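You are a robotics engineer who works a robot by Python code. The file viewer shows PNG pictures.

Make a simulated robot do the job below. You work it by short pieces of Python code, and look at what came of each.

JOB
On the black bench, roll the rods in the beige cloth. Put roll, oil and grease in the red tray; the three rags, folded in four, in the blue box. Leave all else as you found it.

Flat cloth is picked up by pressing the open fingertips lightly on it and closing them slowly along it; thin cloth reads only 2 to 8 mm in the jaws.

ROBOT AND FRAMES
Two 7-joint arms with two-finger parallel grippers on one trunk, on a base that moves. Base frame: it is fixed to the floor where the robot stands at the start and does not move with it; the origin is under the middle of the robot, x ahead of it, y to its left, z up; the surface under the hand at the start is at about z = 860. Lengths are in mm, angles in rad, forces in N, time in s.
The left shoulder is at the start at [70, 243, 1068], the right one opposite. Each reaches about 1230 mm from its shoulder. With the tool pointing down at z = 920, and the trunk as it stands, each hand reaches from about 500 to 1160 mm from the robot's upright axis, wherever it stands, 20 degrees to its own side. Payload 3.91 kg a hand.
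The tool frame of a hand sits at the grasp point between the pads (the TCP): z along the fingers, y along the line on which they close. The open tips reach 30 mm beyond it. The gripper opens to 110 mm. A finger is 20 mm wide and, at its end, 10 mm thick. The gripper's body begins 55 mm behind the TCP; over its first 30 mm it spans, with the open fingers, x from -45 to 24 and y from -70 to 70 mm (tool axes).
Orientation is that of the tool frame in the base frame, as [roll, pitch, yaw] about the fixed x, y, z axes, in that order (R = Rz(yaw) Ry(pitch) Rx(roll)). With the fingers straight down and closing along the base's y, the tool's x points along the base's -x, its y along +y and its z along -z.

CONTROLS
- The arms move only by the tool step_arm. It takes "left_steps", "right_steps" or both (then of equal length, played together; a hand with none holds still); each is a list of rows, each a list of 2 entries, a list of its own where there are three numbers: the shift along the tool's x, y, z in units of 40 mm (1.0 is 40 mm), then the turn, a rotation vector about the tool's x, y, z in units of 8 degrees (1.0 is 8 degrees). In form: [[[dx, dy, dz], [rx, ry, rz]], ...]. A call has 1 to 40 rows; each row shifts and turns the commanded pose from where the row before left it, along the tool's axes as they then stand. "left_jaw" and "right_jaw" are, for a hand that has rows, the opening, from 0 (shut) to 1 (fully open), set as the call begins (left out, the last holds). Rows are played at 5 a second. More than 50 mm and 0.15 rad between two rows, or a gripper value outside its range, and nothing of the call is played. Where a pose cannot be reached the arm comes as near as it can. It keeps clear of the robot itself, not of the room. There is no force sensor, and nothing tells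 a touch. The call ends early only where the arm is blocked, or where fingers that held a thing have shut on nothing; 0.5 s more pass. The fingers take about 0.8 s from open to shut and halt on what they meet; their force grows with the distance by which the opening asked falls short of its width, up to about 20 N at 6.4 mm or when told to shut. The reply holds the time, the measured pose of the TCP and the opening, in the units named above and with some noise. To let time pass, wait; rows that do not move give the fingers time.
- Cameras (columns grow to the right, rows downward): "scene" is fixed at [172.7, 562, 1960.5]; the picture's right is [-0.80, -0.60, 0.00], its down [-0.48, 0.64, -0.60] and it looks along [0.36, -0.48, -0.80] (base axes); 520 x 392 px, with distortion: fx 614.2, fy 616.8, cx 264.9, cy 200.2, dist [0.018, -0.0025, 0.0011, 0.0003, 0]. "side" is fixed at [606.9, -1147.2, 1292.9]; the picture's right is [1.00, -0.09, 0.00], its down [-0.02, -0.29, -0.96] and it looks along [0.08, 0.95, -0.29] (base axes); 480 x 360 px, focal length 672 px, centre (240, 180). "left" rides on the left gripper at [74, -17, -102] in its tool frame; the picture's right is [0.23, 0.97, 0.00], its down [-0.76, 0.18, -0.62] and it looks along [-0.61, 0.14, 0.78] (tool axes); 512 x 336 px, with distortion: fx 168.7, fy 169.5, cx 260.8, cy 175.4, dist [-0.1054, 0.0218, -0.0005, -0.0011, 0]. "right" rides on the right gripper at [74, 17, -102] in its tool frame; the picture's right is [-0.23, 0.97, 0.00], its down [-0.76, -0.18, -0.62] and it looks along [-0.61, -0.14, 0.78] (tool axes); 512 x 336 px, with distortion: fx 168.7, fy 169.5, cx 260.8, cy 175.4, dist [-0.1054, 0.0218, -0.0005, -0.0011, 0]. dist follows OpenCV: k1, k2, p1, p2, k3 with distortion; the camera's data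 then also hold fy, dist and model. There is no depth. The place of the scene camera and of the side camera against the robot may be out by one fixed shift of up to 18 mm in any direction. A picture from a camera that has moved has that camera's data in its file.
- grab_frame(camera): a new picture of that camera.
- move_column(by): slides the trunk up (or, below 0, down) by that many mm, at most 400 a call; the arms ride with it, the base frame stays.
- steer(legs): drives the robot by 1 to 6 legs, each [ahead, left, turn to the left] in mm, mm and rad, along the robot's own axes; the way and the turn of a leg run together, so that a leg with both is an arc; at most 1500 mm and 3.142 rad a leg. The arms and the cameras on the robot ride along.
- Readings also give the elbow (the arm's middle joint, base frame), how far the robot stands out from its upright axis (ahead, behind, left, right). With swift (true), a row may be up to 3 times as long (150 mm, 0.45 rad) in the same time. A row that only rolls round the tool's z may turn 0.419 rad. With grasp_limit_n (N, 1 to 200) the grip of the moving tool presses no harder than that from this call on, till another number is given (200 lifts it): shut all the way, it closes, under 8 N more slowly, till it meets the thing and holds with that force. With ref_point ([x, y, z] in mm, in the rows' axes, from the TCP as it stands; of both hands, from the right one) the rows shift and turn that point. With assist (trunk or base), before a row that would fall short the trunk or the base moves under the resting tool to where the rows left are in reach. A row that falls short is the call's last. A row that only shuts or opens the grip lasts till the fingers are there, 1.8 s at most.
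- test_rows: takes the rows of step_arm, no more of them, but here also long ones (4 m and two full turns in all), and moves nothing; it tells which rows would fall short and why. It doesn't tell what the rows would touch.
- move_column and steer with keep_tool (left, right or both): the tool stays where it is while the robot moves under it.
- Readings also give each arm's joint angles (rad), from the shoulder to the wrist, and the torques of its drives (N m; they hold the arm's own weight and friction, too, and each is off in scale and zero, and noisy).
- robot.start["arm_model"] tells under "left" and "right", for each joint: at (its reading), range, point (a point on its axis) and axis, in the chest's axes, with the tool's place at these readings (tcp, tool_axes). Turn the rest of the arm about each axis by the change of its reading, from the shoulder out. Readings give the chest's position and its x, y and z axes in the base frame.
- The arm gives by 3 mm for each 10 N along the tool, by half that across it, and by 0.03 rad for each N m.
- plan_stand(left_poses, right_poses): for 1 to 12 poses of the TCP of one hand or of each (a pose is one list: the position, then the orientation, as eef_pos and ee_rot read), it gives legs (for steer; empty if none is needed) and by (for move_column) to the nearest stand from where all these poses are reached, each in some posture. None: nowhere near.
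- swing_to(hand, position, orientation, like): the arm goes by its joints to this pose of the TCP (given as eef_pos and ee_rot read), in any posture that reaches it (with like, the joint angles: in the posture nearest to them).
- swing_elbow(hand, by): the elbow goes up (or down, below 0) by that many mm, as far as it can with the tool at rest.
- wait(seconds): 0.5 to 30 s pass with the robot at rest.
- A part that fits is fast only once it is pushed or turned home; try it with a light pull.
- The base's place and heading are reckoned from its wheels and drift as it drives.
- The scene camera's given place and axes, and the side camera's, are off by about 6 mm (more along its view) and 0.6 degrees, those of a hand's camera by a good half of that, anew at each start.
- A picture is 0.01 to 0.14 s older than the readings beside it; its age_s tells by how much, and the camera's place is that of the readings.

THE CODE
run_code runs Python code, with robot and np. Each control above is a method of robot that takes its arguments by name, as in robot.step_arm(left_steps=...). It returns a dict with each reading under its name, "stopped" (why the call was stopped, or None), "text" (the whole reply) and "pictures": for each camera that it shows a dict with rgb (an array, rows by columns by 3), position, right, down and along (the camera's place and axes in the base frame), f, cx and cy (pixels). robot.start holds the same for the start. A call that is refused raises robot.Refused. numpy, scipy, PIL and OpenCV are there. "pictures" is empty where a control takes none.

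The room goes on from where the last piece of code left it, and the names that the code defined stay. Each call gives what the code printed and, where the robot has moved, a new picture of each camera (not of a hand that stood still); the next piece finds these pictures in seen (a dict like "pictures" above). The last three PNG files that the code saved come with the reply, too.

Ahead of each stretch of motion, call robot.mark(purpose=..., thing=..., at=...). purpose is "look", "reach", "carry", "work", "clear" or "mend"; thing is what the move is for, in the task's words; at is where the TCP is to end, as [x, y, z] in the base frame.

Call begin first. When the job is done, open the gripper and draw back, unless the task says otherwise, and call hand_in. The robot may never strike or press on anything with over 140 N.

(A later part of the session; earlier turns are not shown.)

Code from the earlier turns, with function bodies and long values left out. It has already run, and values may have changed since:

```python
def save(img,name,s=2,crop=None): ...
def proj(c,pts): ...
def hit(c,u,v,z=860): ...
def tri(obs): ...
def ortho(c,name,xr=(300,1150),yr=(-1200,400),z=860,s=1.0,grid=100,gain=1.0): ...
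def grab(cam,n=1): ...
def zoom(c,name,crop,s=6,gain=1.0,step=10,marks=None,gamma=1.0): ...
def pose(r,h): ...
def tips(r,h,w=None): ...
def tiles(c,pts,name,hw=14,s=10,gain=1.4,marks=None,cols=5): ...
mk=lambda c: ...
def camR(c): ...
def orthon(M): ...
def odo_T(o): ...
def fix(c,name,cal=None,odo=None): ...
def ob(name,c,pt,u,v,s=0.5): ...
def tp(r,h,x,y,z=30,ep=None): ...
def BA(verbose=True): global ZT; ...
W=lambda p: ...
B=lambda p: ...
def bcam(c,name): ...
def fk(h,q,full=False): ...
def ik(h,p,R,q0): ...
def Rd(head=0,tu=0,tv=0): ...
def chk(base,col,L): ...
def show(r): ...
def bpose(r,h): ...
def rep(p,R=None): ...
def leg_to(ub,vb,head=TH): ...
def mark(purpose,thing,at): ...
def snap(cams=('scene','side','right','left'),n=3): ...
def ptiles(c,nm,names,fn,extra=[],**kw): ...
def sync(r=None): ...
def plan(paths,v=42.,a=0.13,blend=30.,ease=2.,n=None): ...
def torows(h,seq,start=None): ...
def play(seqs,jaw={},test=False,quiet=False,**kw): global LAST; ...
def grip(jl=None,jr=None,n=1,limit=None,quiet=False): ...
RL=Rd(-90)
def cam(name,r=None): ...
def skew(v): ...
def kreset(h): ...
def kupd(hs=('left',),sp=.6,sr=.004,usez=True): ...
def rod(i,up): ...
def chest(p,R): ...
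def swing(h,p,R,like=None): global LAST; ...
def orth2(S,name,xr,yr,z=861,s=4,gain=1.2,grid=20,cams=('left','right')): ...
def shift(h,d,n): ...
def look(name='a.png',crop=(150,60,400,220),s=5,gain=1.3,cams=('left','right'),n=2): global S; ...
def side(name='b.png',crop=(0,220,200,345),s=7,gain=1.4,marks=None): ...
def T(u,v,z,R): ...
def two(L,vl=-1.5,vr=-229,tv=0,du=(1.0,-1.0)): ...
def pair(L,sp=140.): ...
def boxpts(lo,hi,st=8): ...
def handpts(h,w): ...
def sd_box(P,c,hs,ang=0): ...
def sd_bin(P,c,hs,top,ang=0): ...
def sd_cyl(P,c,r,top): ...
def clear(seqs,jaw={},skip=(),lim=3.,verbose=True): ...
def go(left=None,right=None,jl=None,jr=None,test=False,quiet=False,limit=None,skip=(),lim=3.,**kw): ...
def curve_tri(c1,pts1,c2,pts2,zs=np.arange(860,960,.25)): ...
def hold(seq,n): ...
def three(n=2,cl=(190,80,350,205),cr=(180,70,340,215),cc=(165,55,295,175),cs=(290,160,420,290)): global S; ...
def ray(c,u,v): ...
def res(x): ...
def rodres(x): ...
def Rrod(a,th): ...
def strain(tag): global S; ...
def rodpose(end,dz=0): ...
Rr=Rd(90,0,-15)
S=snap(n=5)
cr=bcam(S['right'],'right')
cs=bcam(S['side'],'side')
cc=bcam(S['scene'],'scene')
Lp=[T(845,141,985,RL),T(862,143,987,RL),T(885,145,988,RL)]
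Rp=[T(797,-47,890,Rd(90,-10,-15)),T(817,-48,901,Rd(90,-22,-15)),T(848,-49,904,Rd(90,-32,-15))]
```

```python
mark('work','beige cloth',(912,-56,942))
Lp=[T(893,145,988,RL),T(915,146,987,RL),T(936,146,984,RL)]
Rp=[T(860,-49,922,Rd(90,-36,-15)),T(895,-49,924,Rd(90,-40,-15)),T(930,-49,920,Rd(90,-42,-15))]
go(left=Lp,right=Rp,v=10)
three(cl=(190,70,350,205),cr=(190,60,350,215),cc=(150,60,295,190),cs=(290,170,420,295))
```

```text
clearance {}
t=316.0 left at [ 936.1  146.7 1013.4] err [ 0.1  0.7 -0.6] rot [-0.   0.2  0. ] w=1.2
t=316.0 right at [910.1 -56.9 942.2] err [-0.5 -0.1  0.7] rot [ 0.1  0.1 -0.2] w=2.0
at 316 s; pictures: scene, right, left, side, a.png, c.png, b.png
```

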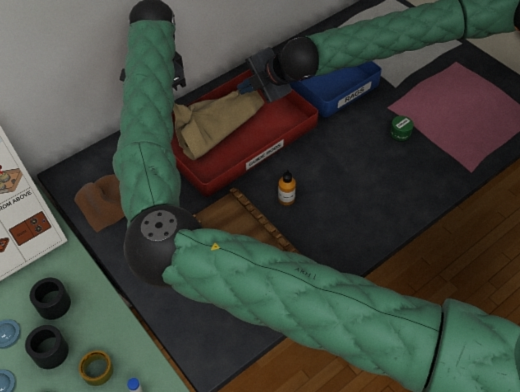

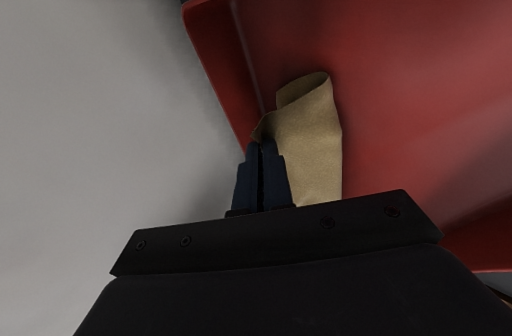

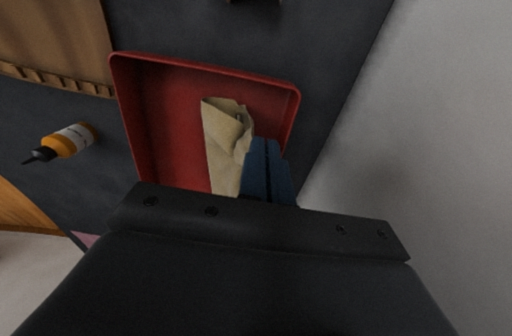

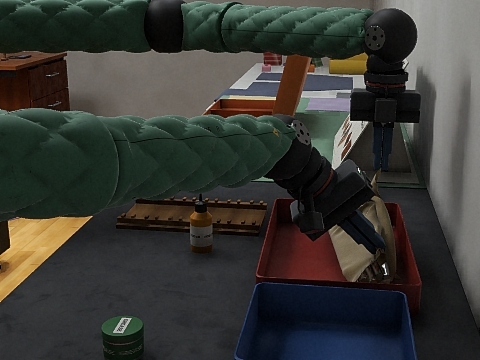

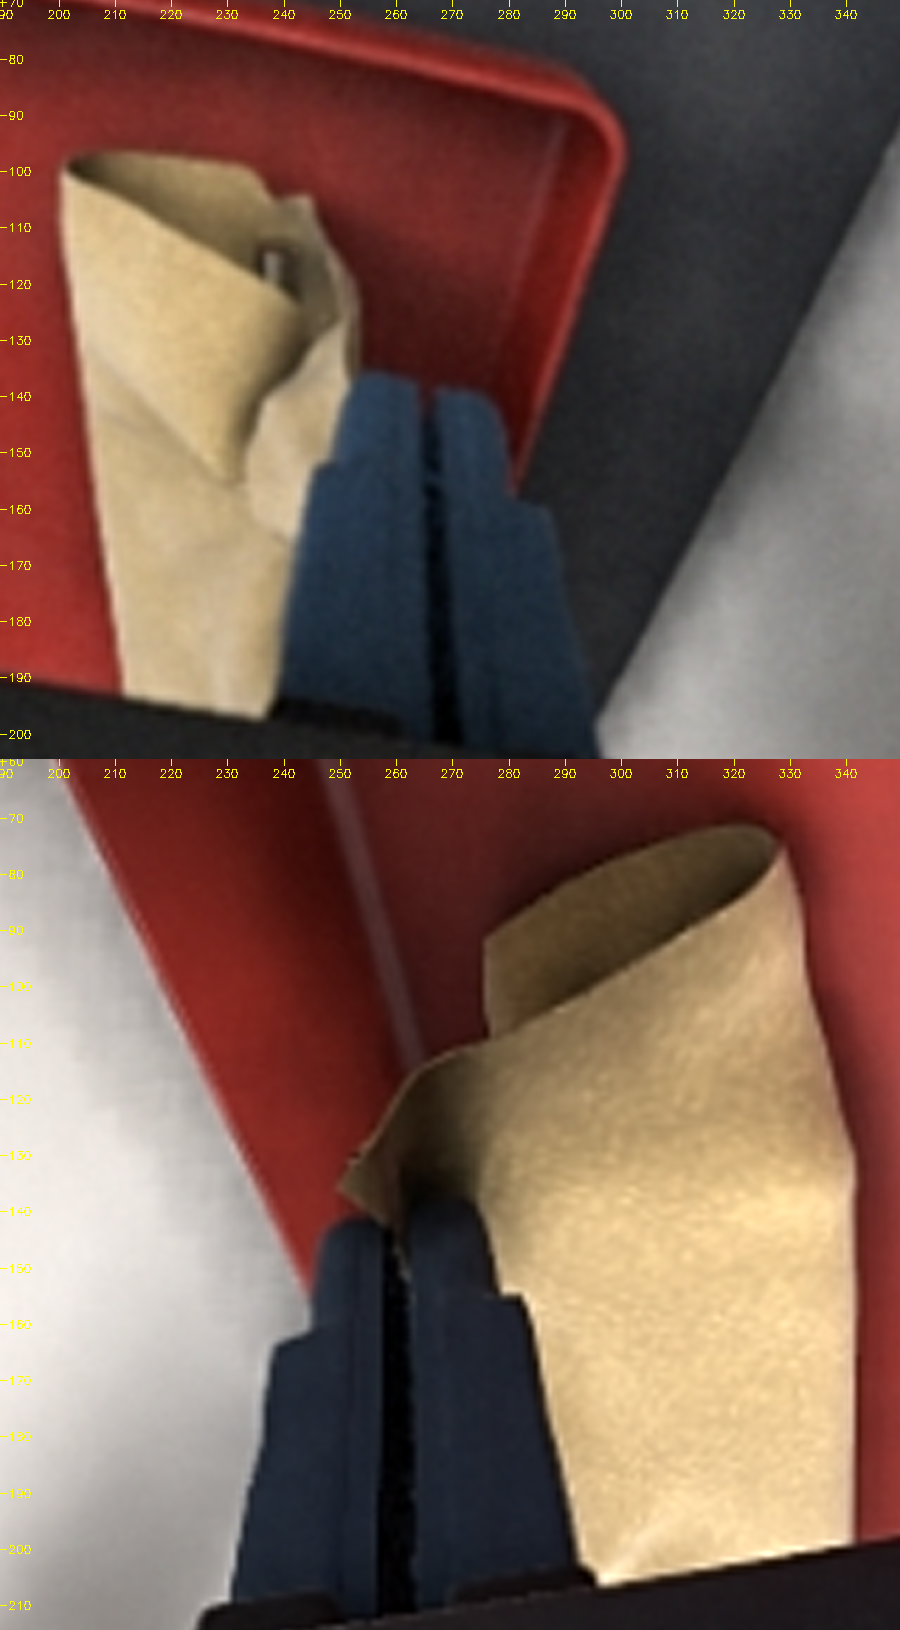

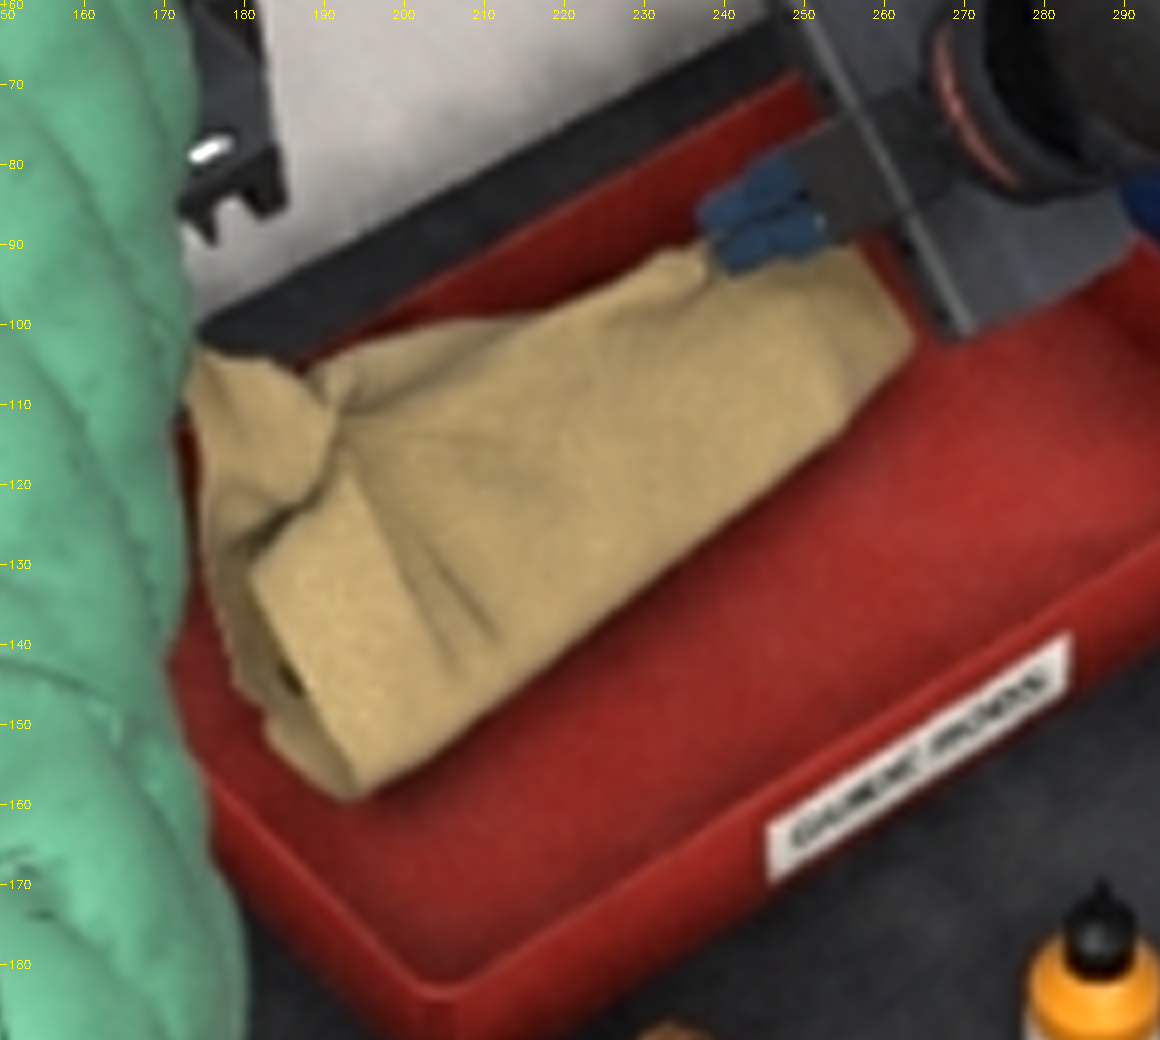

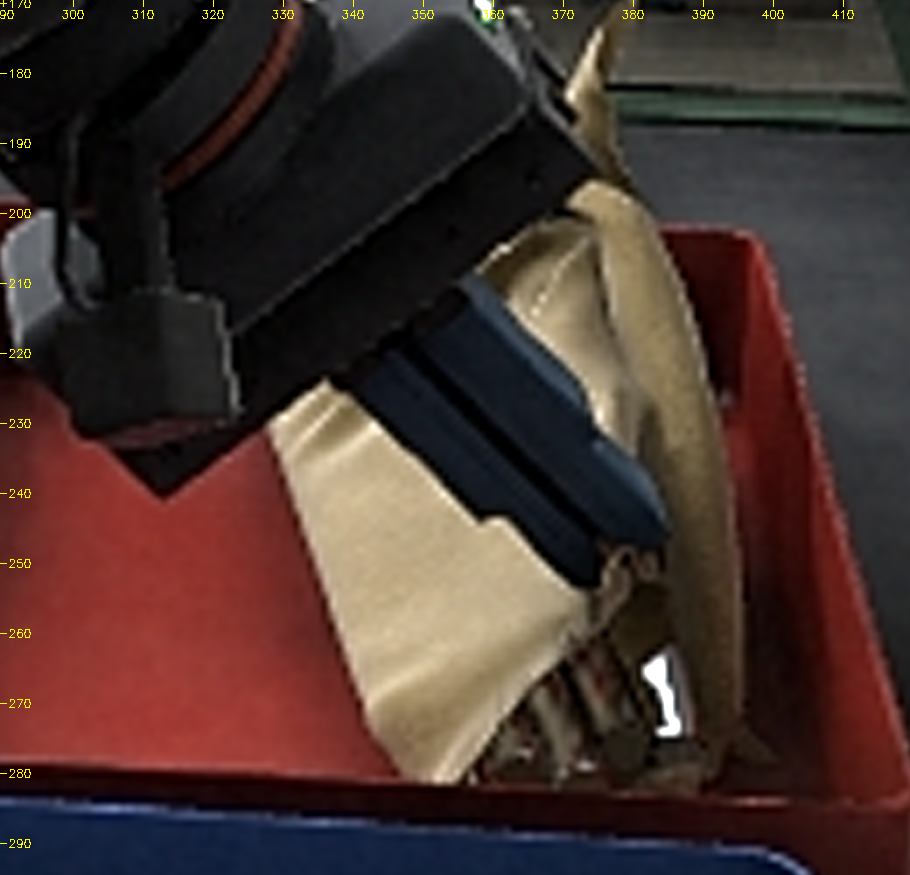

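```python
S=snap(n=8)
cr=bcam(S['right'],'right'); cl=bcam(S['left'],'left'); cs=bcam(S['side'],'side'); cc=bcam(S['scene'],'scene')
zoom(cs,'a.png',(335,225,410,290),s=14,gain=1.7,gamma=0.7)
ortho(cc,'c.png',xr=(800,1010),yr=(-140,200),z=874,s=3.5,grid=20,gain=1.3)
ortho(cl,'b.png',xr=(800,1010),yr=(-140,200),z=872,s=3.5,grid=20,gain=1.3)
for px,v in (((342,272),-45),((386,275),-52),((378,275),-54),((368,278),-72),((362,277),-62),((400,278),-40),((381,264),-55)):
    o,d=cs['position'],None
    p=hit(cs,px[0],px[1],871)
    r_=p-np.array(cs['position']); q=np.array(cs['position'])+r_*(v-cs['position'][1])/r_[1]
    print(px,p.round(0),q.round(0))
```

```text
(342, 272) [879. -38. 871.] [879. -45. 874.]
(386, 275) [943. -38. 871.] [942. -52. 877.]
(378, 275) [931. -40. 871.] [931. -54. 877.]
(368, 278) [917. -53. 871.] [916. -72. 880.]
(362, 277) [908. -51. 871.] [908. -62. 876.]
(400, 278) [963. -46. 871.] [963. -40. 868.]
(381, 264) [937.   1. 871.] [934. -55. 895.]
at 316 s; pictures: a.png, c.png, b.png
```

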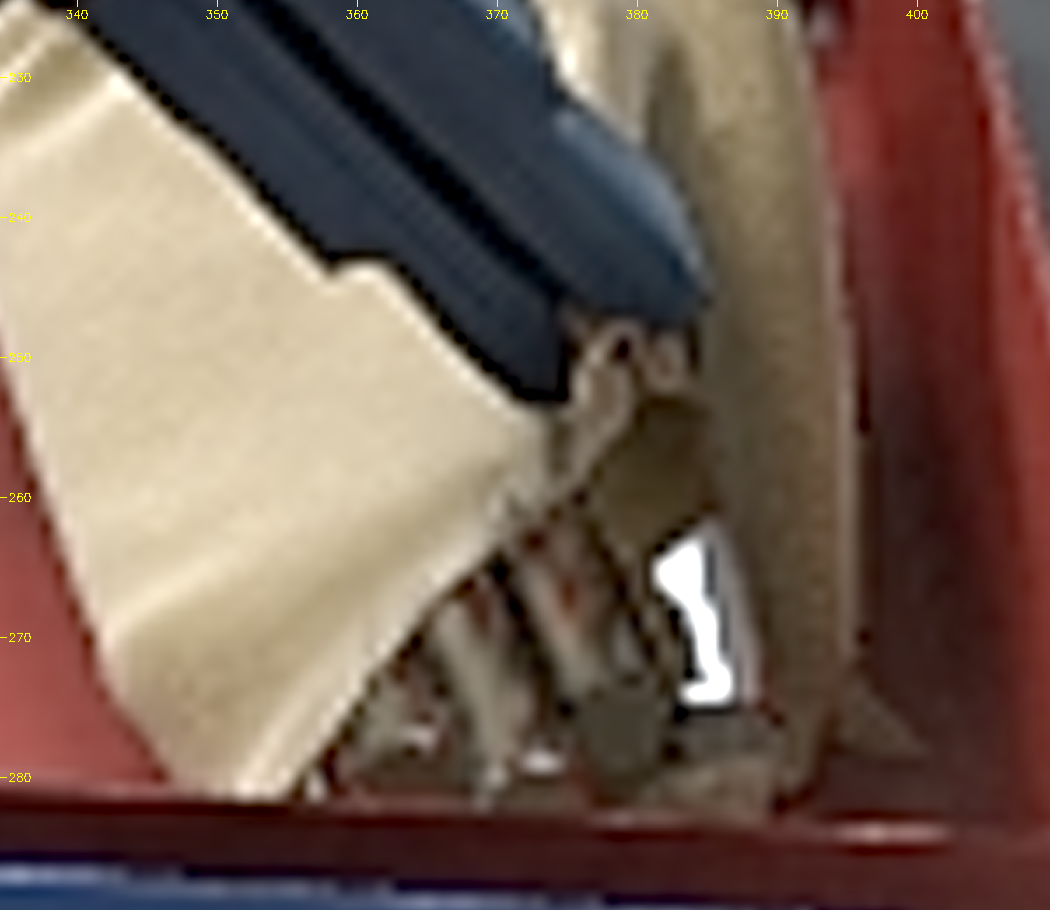

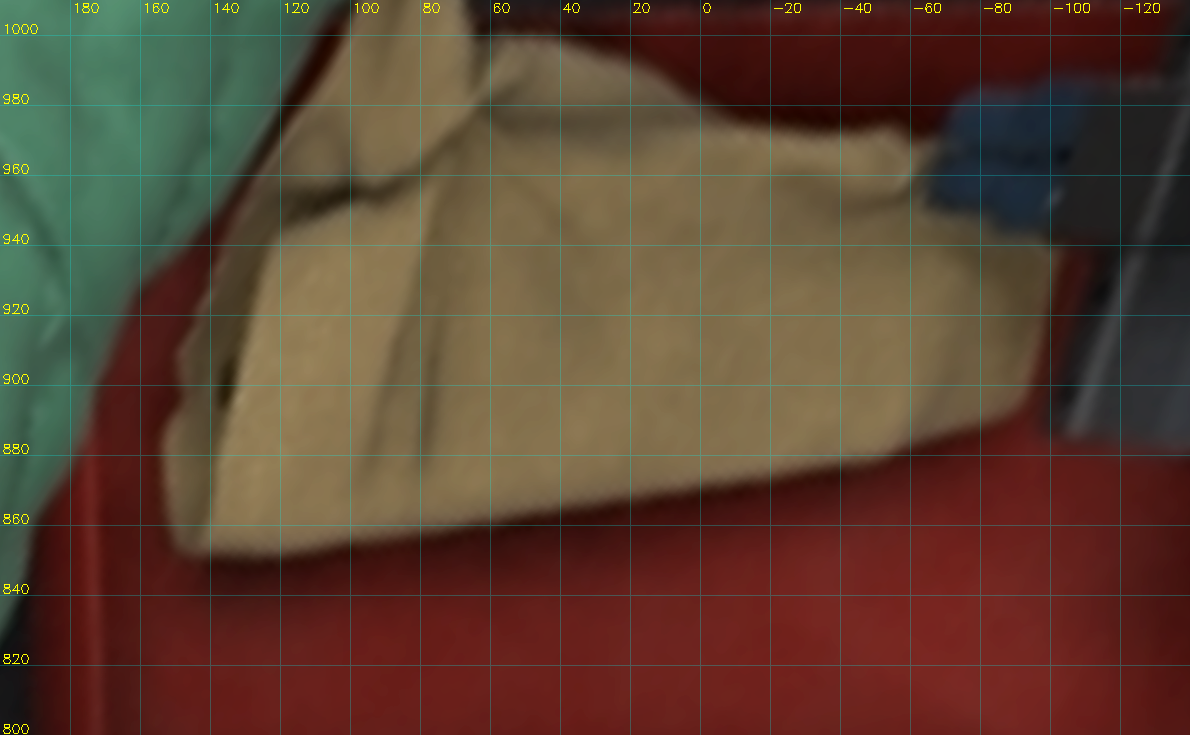

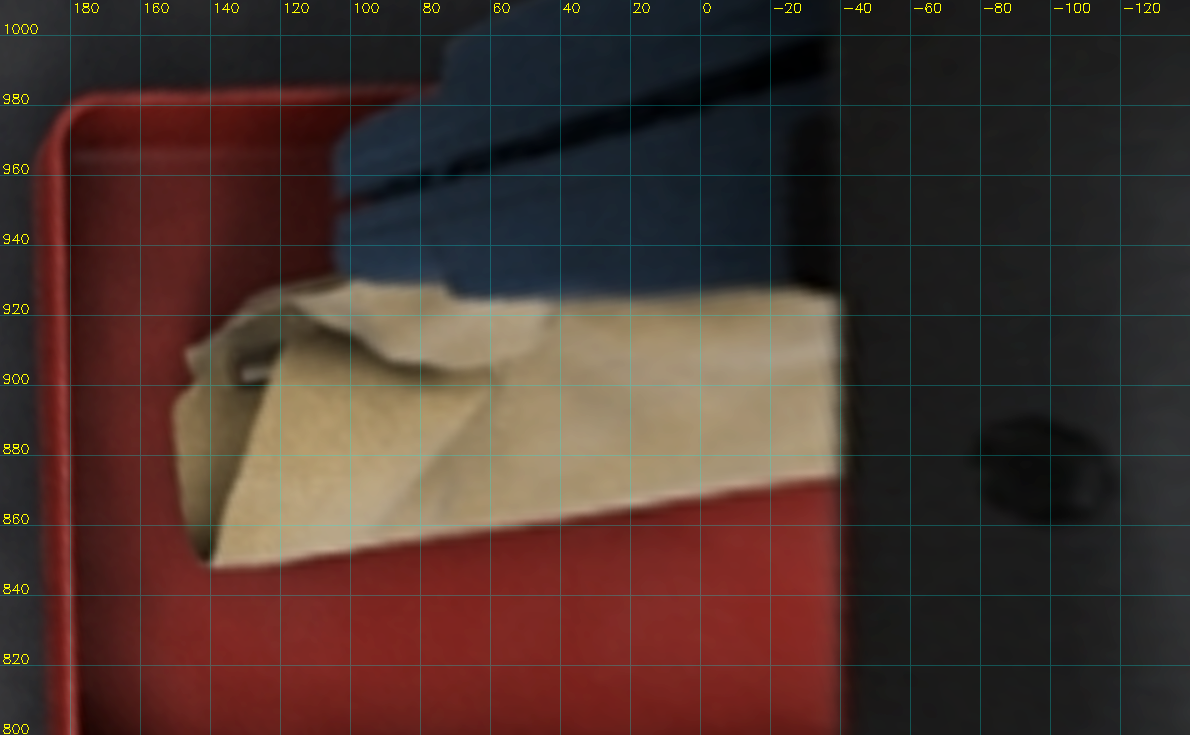

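```python
mark('work','beige cloth',(912,-56,922))
Lp=[T(942,148,968,RL),T(942,151,950,RL),T(937,152,938,RL),T(932,153,930,RL)]
Rp=[T(946,-49,917,Rd(90,-42,-15)),T(950,-49,907,Rd(90,-40,-15)),T(940,-49,899,Rd(90,-33,-15)),T(925,-49,895,Rd(90,-25,-15))]
go(left=Lp,right=Rp,v=8,blend=8)
three(cl=(190,70,350,205),cr=(190,60,350,215),cc=(150,60,295,190),cs=(290,170,420,295))
```

```text
clearance {}
t=318.5 left at [931.5 154.  960.2] err [-0.5  1.   0.2] rot [-0.   0.1  0. ] w=1.2
t=318.5 right at [912.3 -56.9 922.1] err [-0.5 -0.1  0.8] rot [0.3 0.1 0. ] w=2.0
at 320 s; pictures: scene, right, left, side, a.png, c.png, b.png
```

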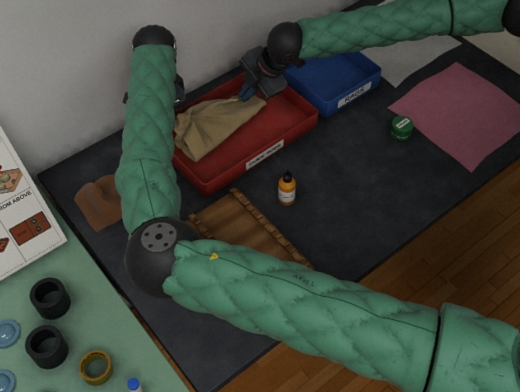

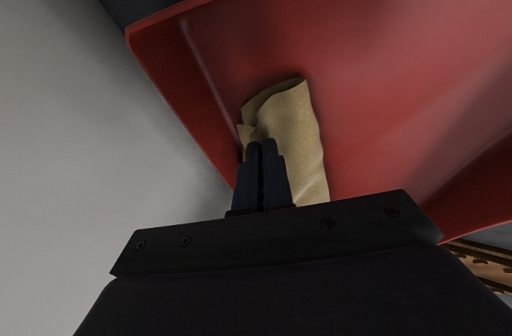

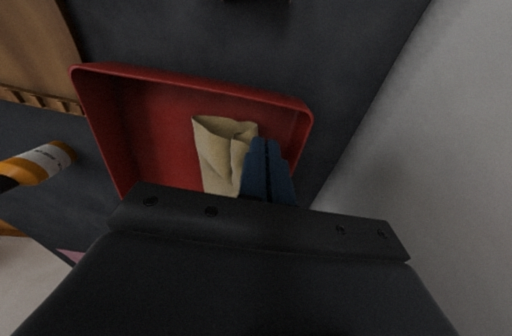

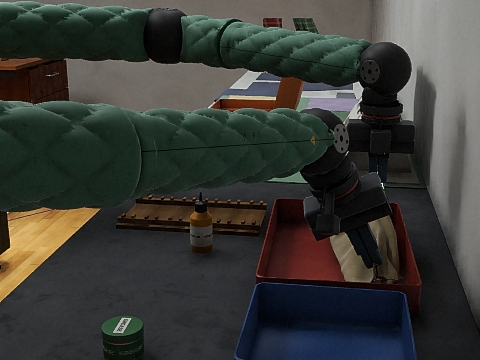

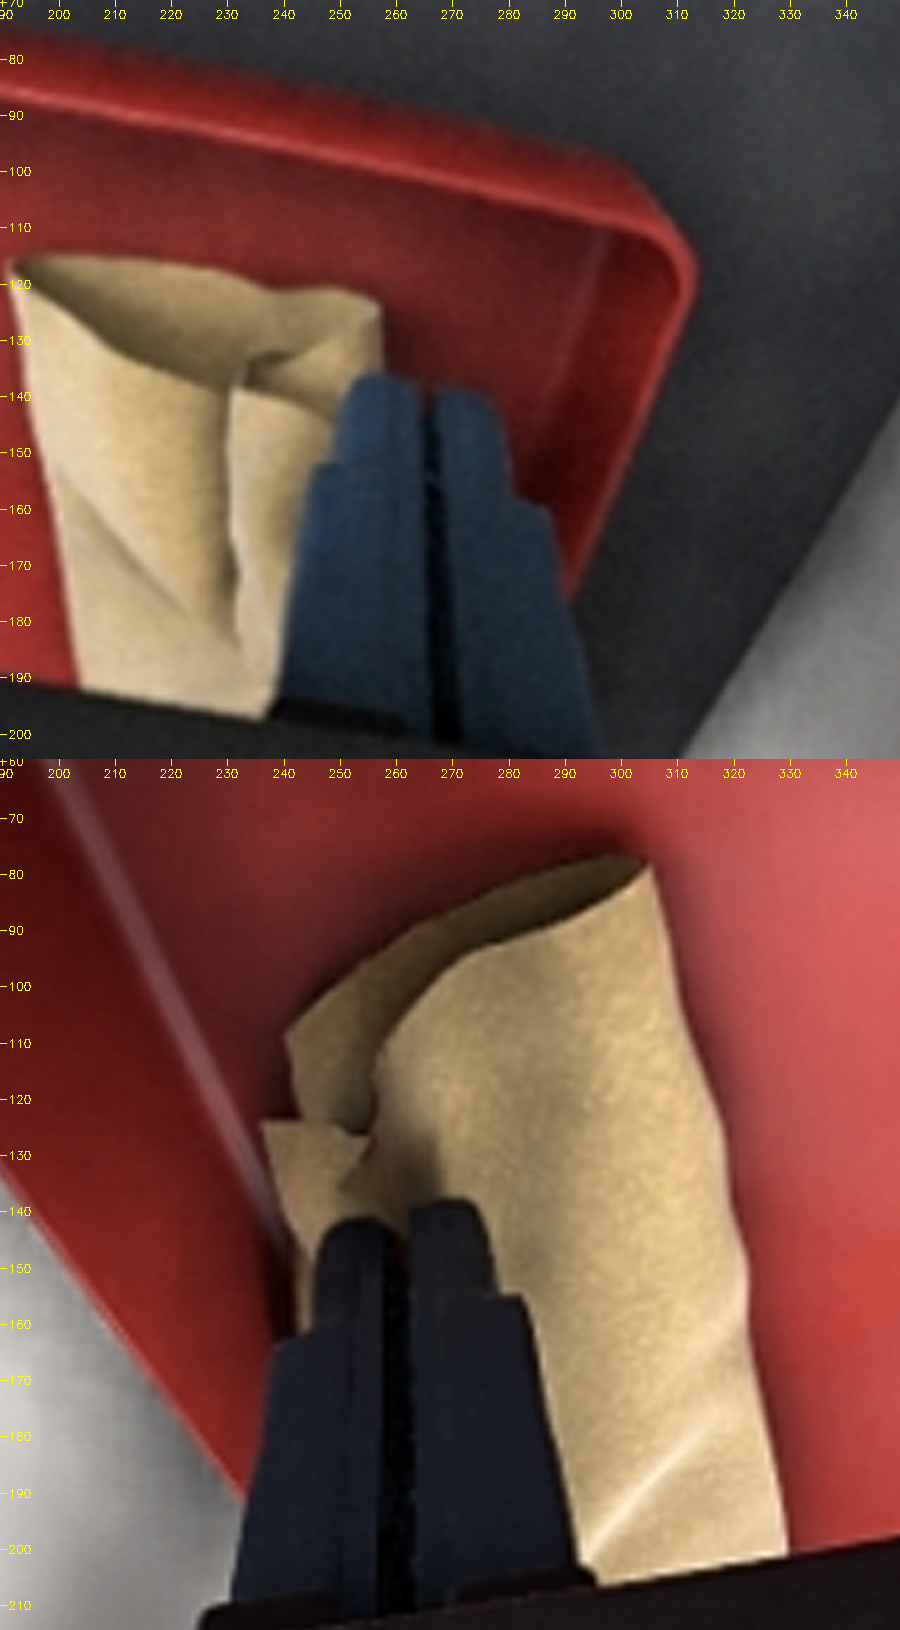

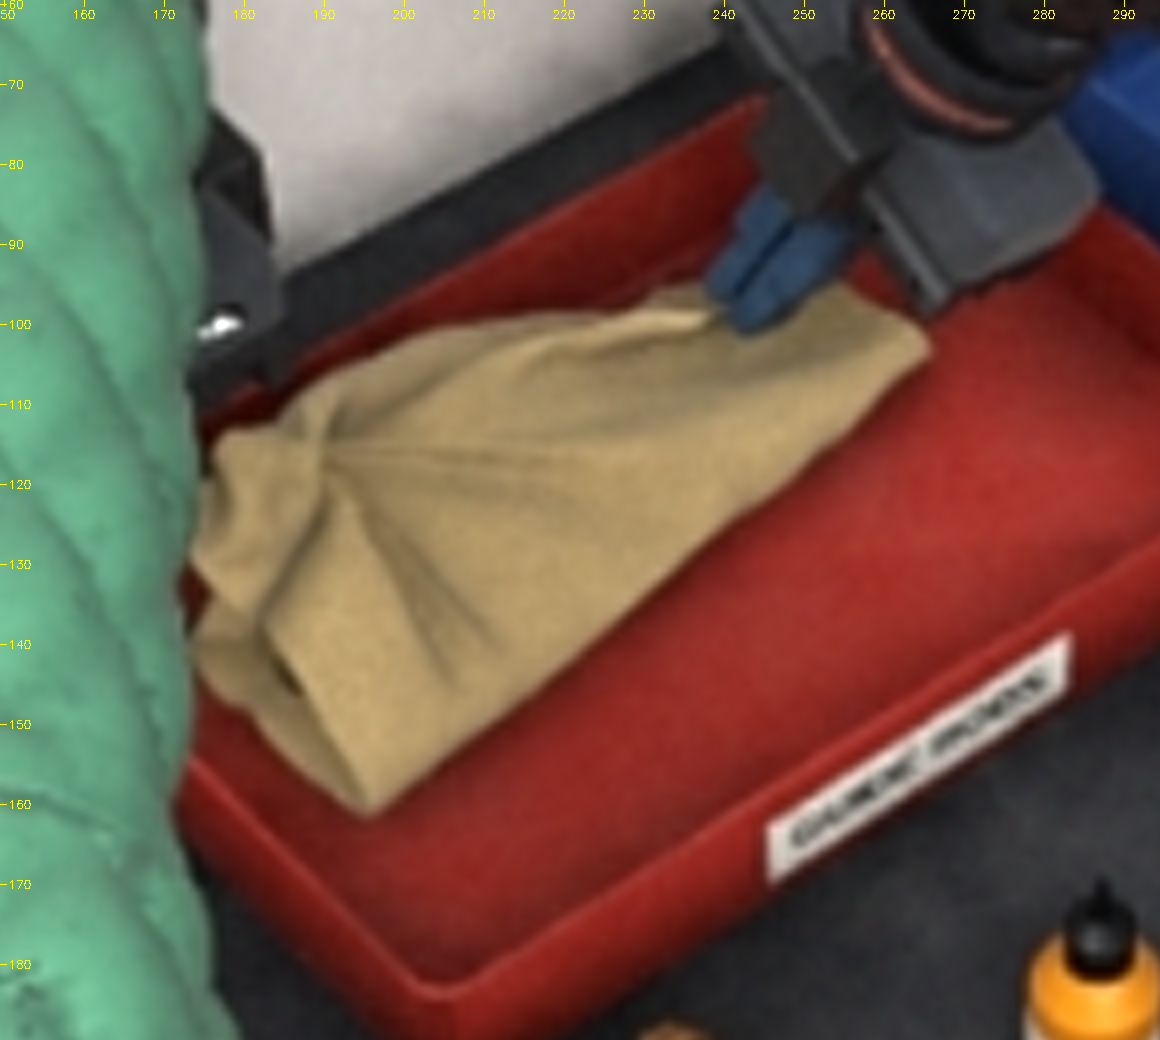

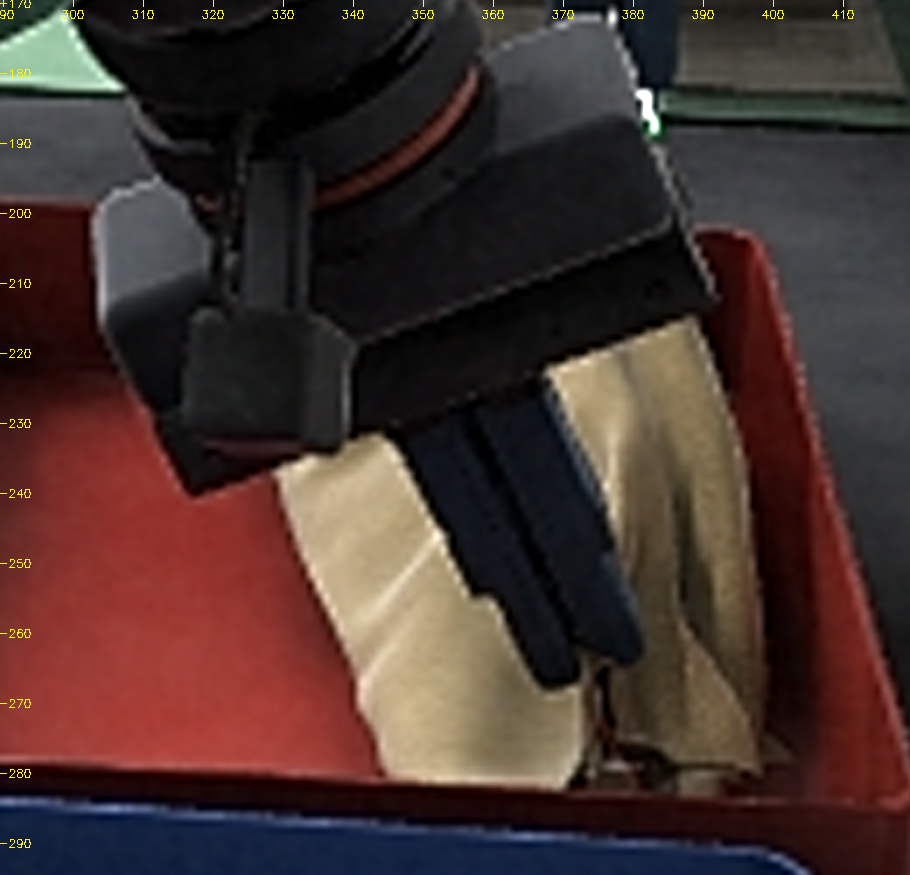

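```python
mark('reach','beige cloth',(950,-50,965))
grip(jr=22,quiet=True)
go(right=[T(920,-51,912,Rd(90,-22,-15)),T(935,-48,930,Rd(90,-8,-10)),T(955,-40,932,Rd(90,0,-10))],v=16)
three(cl=(170,70,330,205),cr=(190,60,350,215),cc=(150,60,295,190),cs=(290,170,420,295))
```

```text
clearance {}
t=322.8 right at [954.2 -45.  962.1] err [-0.8  0.2  0.6] rot [ 0.  -0.1 -0. ] w=22.0
at 324 s; pictures: scene, right, side, a.png, c.png, b.png
```

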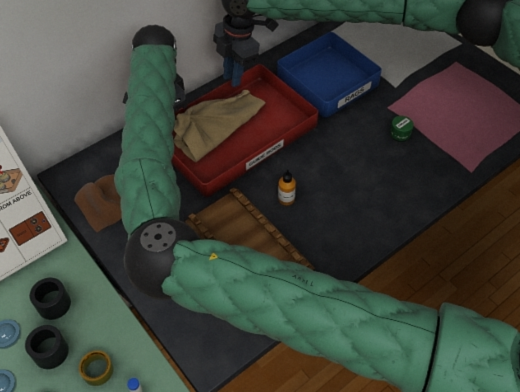

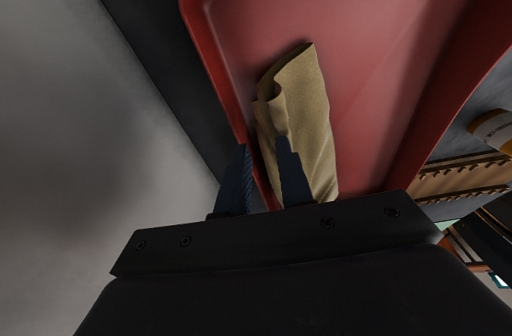

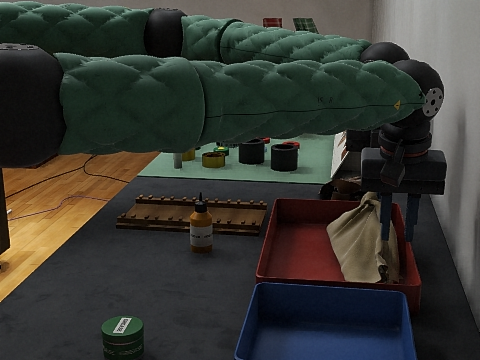

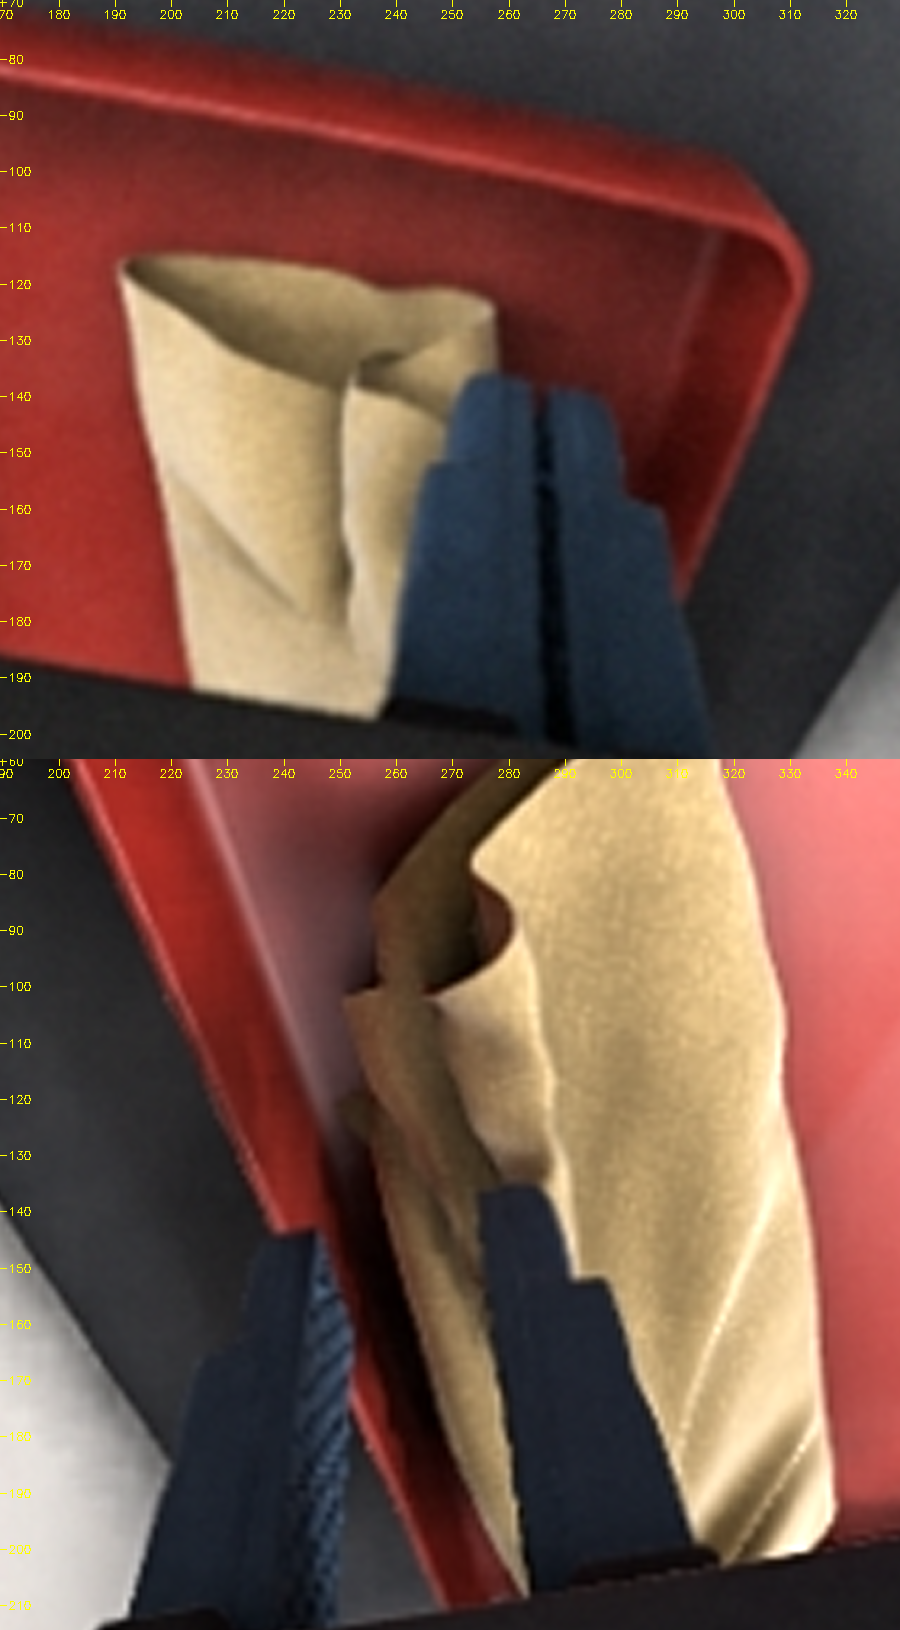

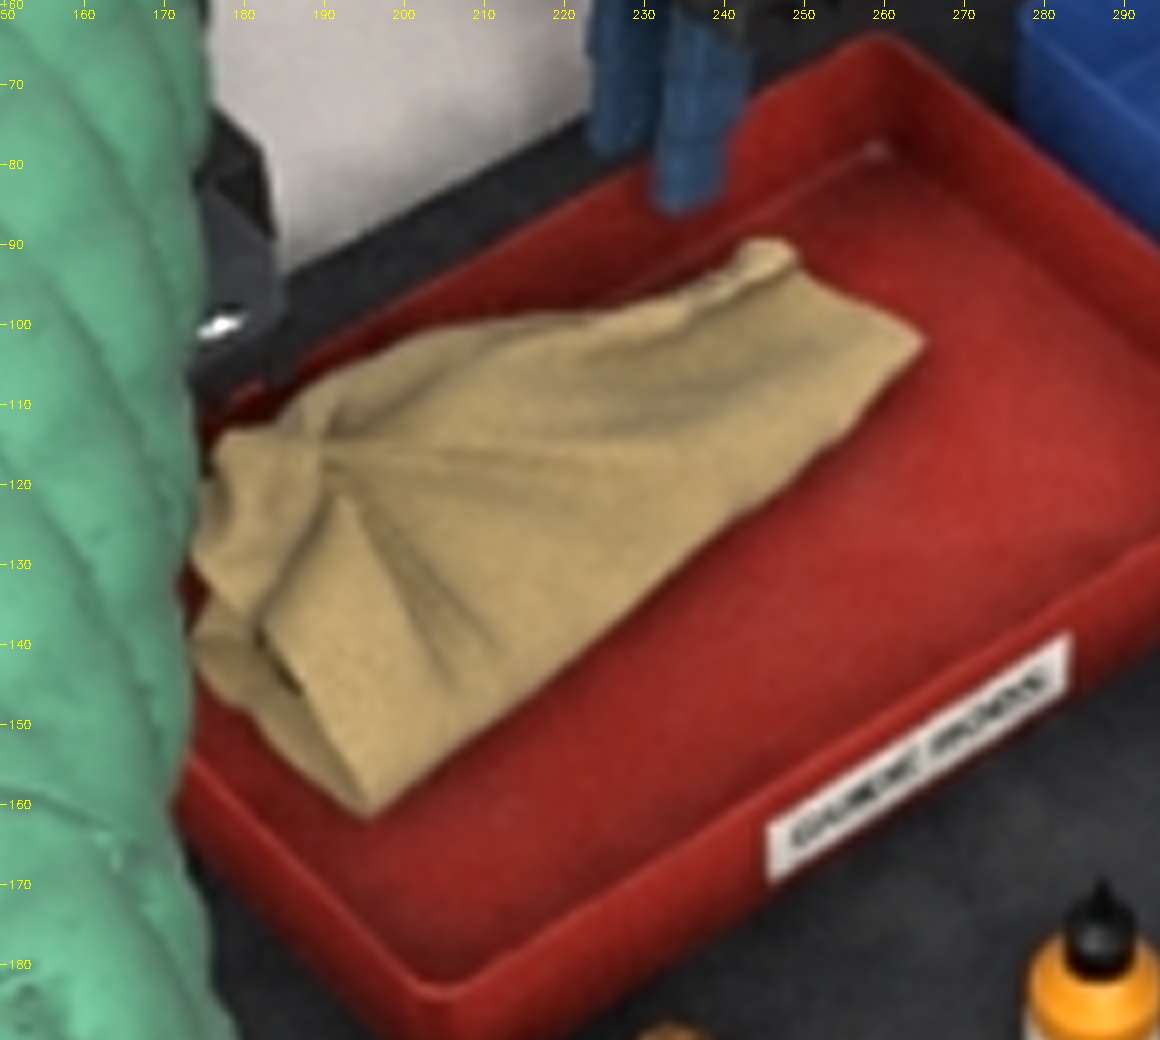

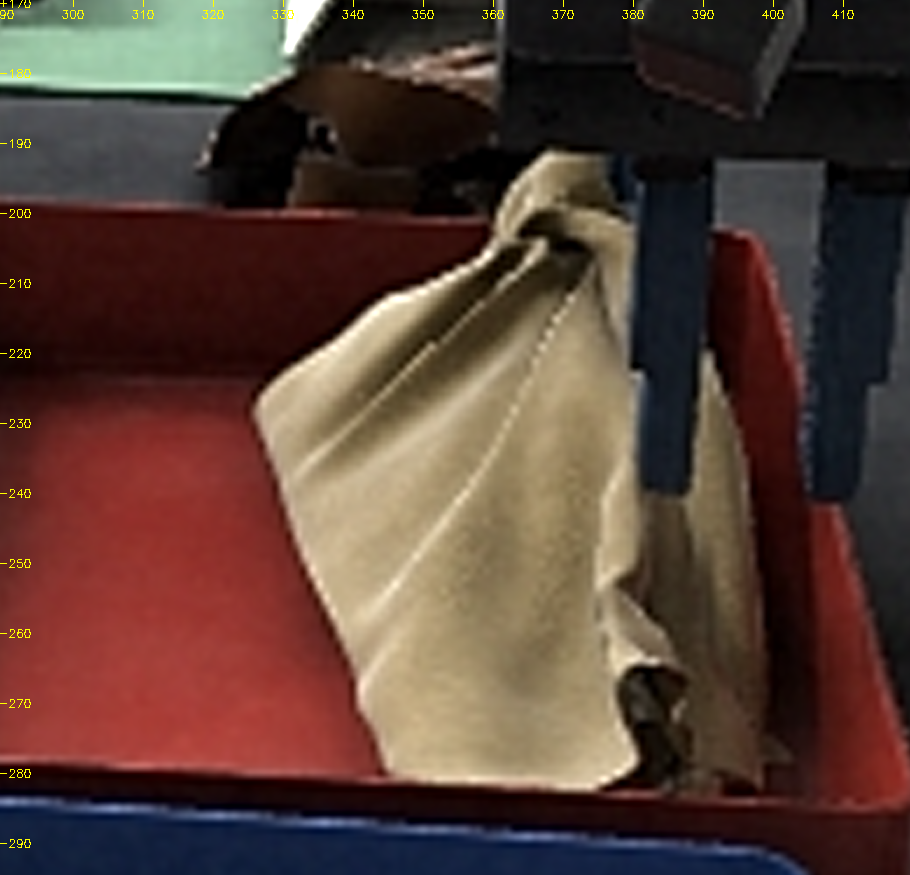

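```python
S=snap(n=8)
cr=bcam(S['right'],'right'); cl=bcam(S['left'],'left'); cs=bcam(S['side'],'side'); cc=bcam(S['scene'],'scene')
zoom(cs,'a.png',(320,180,420,290),s=10,gain=1.6,gamma=0.7)
zoom(cr,'b.png',(235,60,335,215),s=8,gain=1.8,gamma=0.7)
zoom(cl,'c.png',(185,105,285,205),s=10,gain=1.3,gamma=0.9)
print('knot',tri([(cc,189.5,116),(cs,370,204)]))
print('B corner',tri([(cr,249.5,120),(cs,403,278)]))
print('A corner',tri([(cr,250.5,101),(cs,399,281)]))
print('fold end',hit(cr,256,86,870))
print('A ridge end',tri([(cr,265,101),(cs,387,267)]))
print('rear right',tri([(cc,265,102),(cr,313,43)]))
print('rear left',tri([(cc,196,161.5),(cl,191,117)]), tri([(cc,196,161.5),(cs,326,227)]))
```

```text
knot (array([920. , 104.7, 932.3]), [0.008603834371157103, 0.008603834371423228])
B corner (array([969.1, -31.7, 864.9]), [0.5706896428956155, 0.5706896428954901])
A corner (array([961.2, -56.4, 871. ]), [0.4171063639379237, 0.41710636393810685])
fold end [952.3 -69.6 870. ]
A ridge end (array([943.9, -63.5, 894.9]), [1.95119928863037, 1.9511992886303646])
rear right (array([895. , -95.3, 871.6]), [0.3339350933583103, 0.3339350933584325])
rear left (array([848.1, 142.7, 869. ]), [1.4041883036498666, 1.4041883036498573]) (array([847.1, 145.2, 871.5]), [1.0449000161448696, 1.0449000161445852])
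at 332 s; pictures: a.png, b.png, c.png
```

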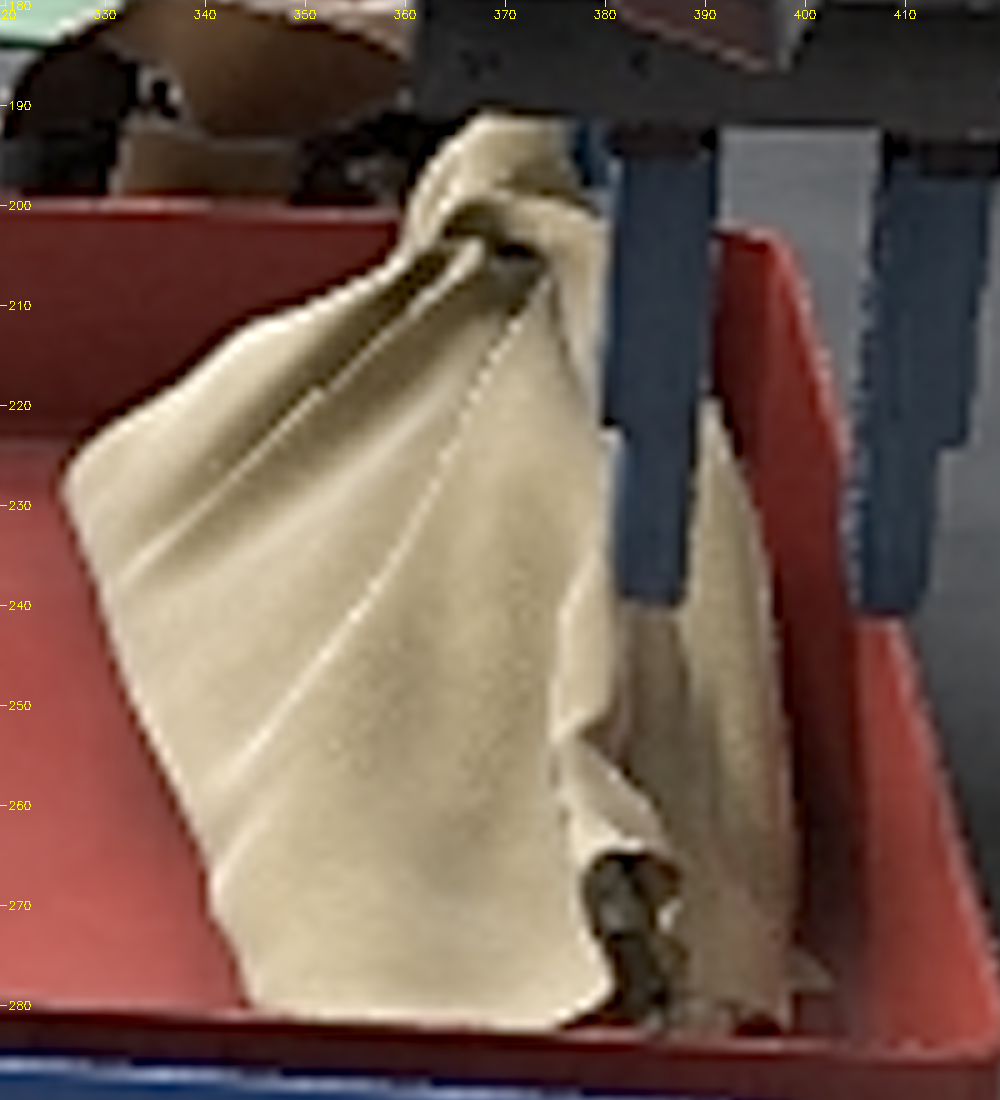

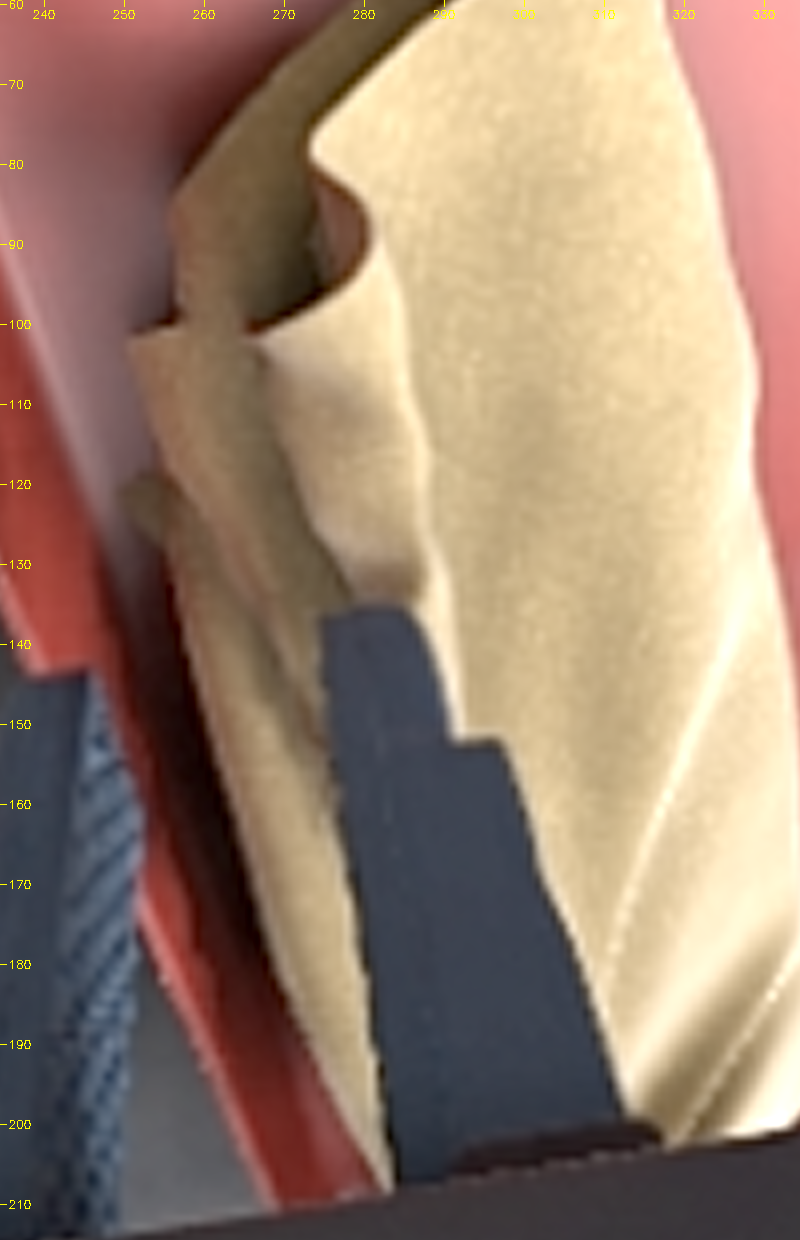

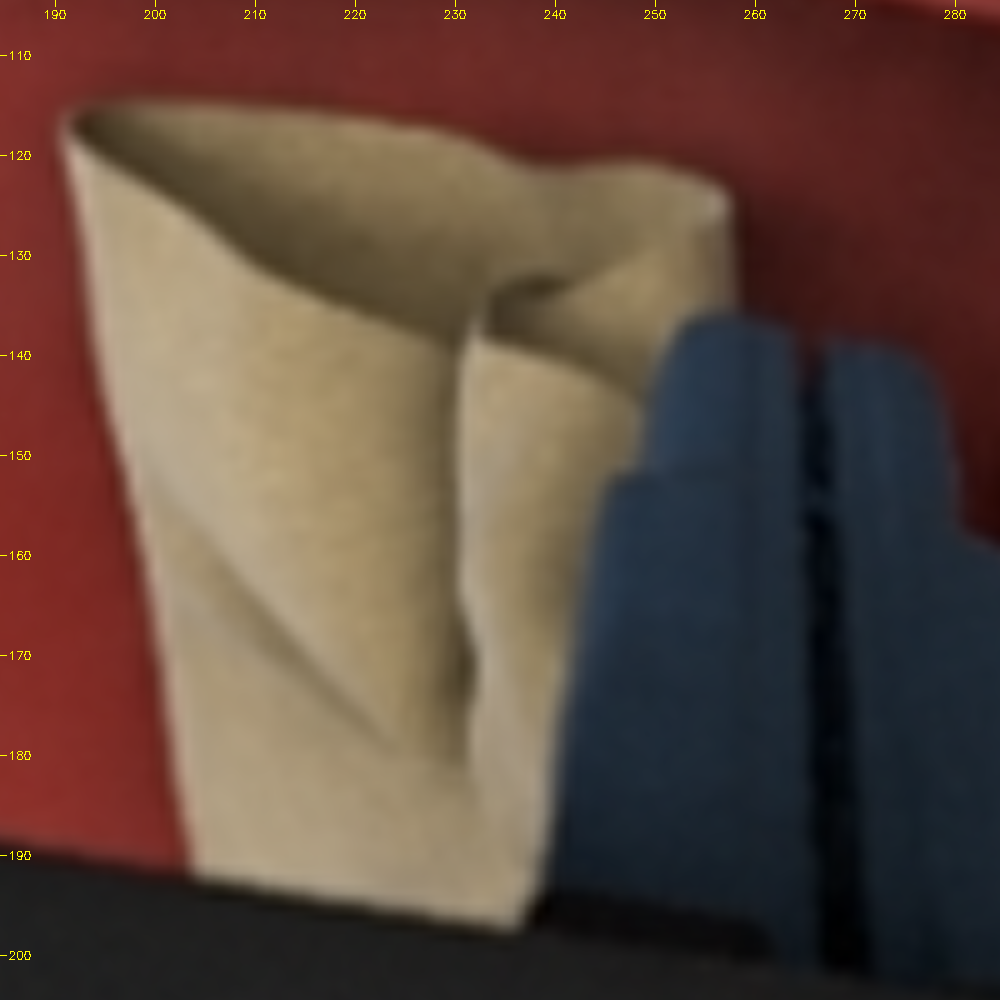

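```python
zoom(cr,'a.png',(205,60,305,215),s=8,gain=1.8,gamma=0.8)
ortho(cr,'b.png',xr=(900,1000),yr=(-130,60),z=909,s=6,grid=10,gain=1.8)
ortho(cr,'c.png',xr=(900,1000),yr=(-130,60),z=865,s=6,grid=10,gain=1.8)
```

```text
at 332 s; pictures: a.png, b.png, c.png
```

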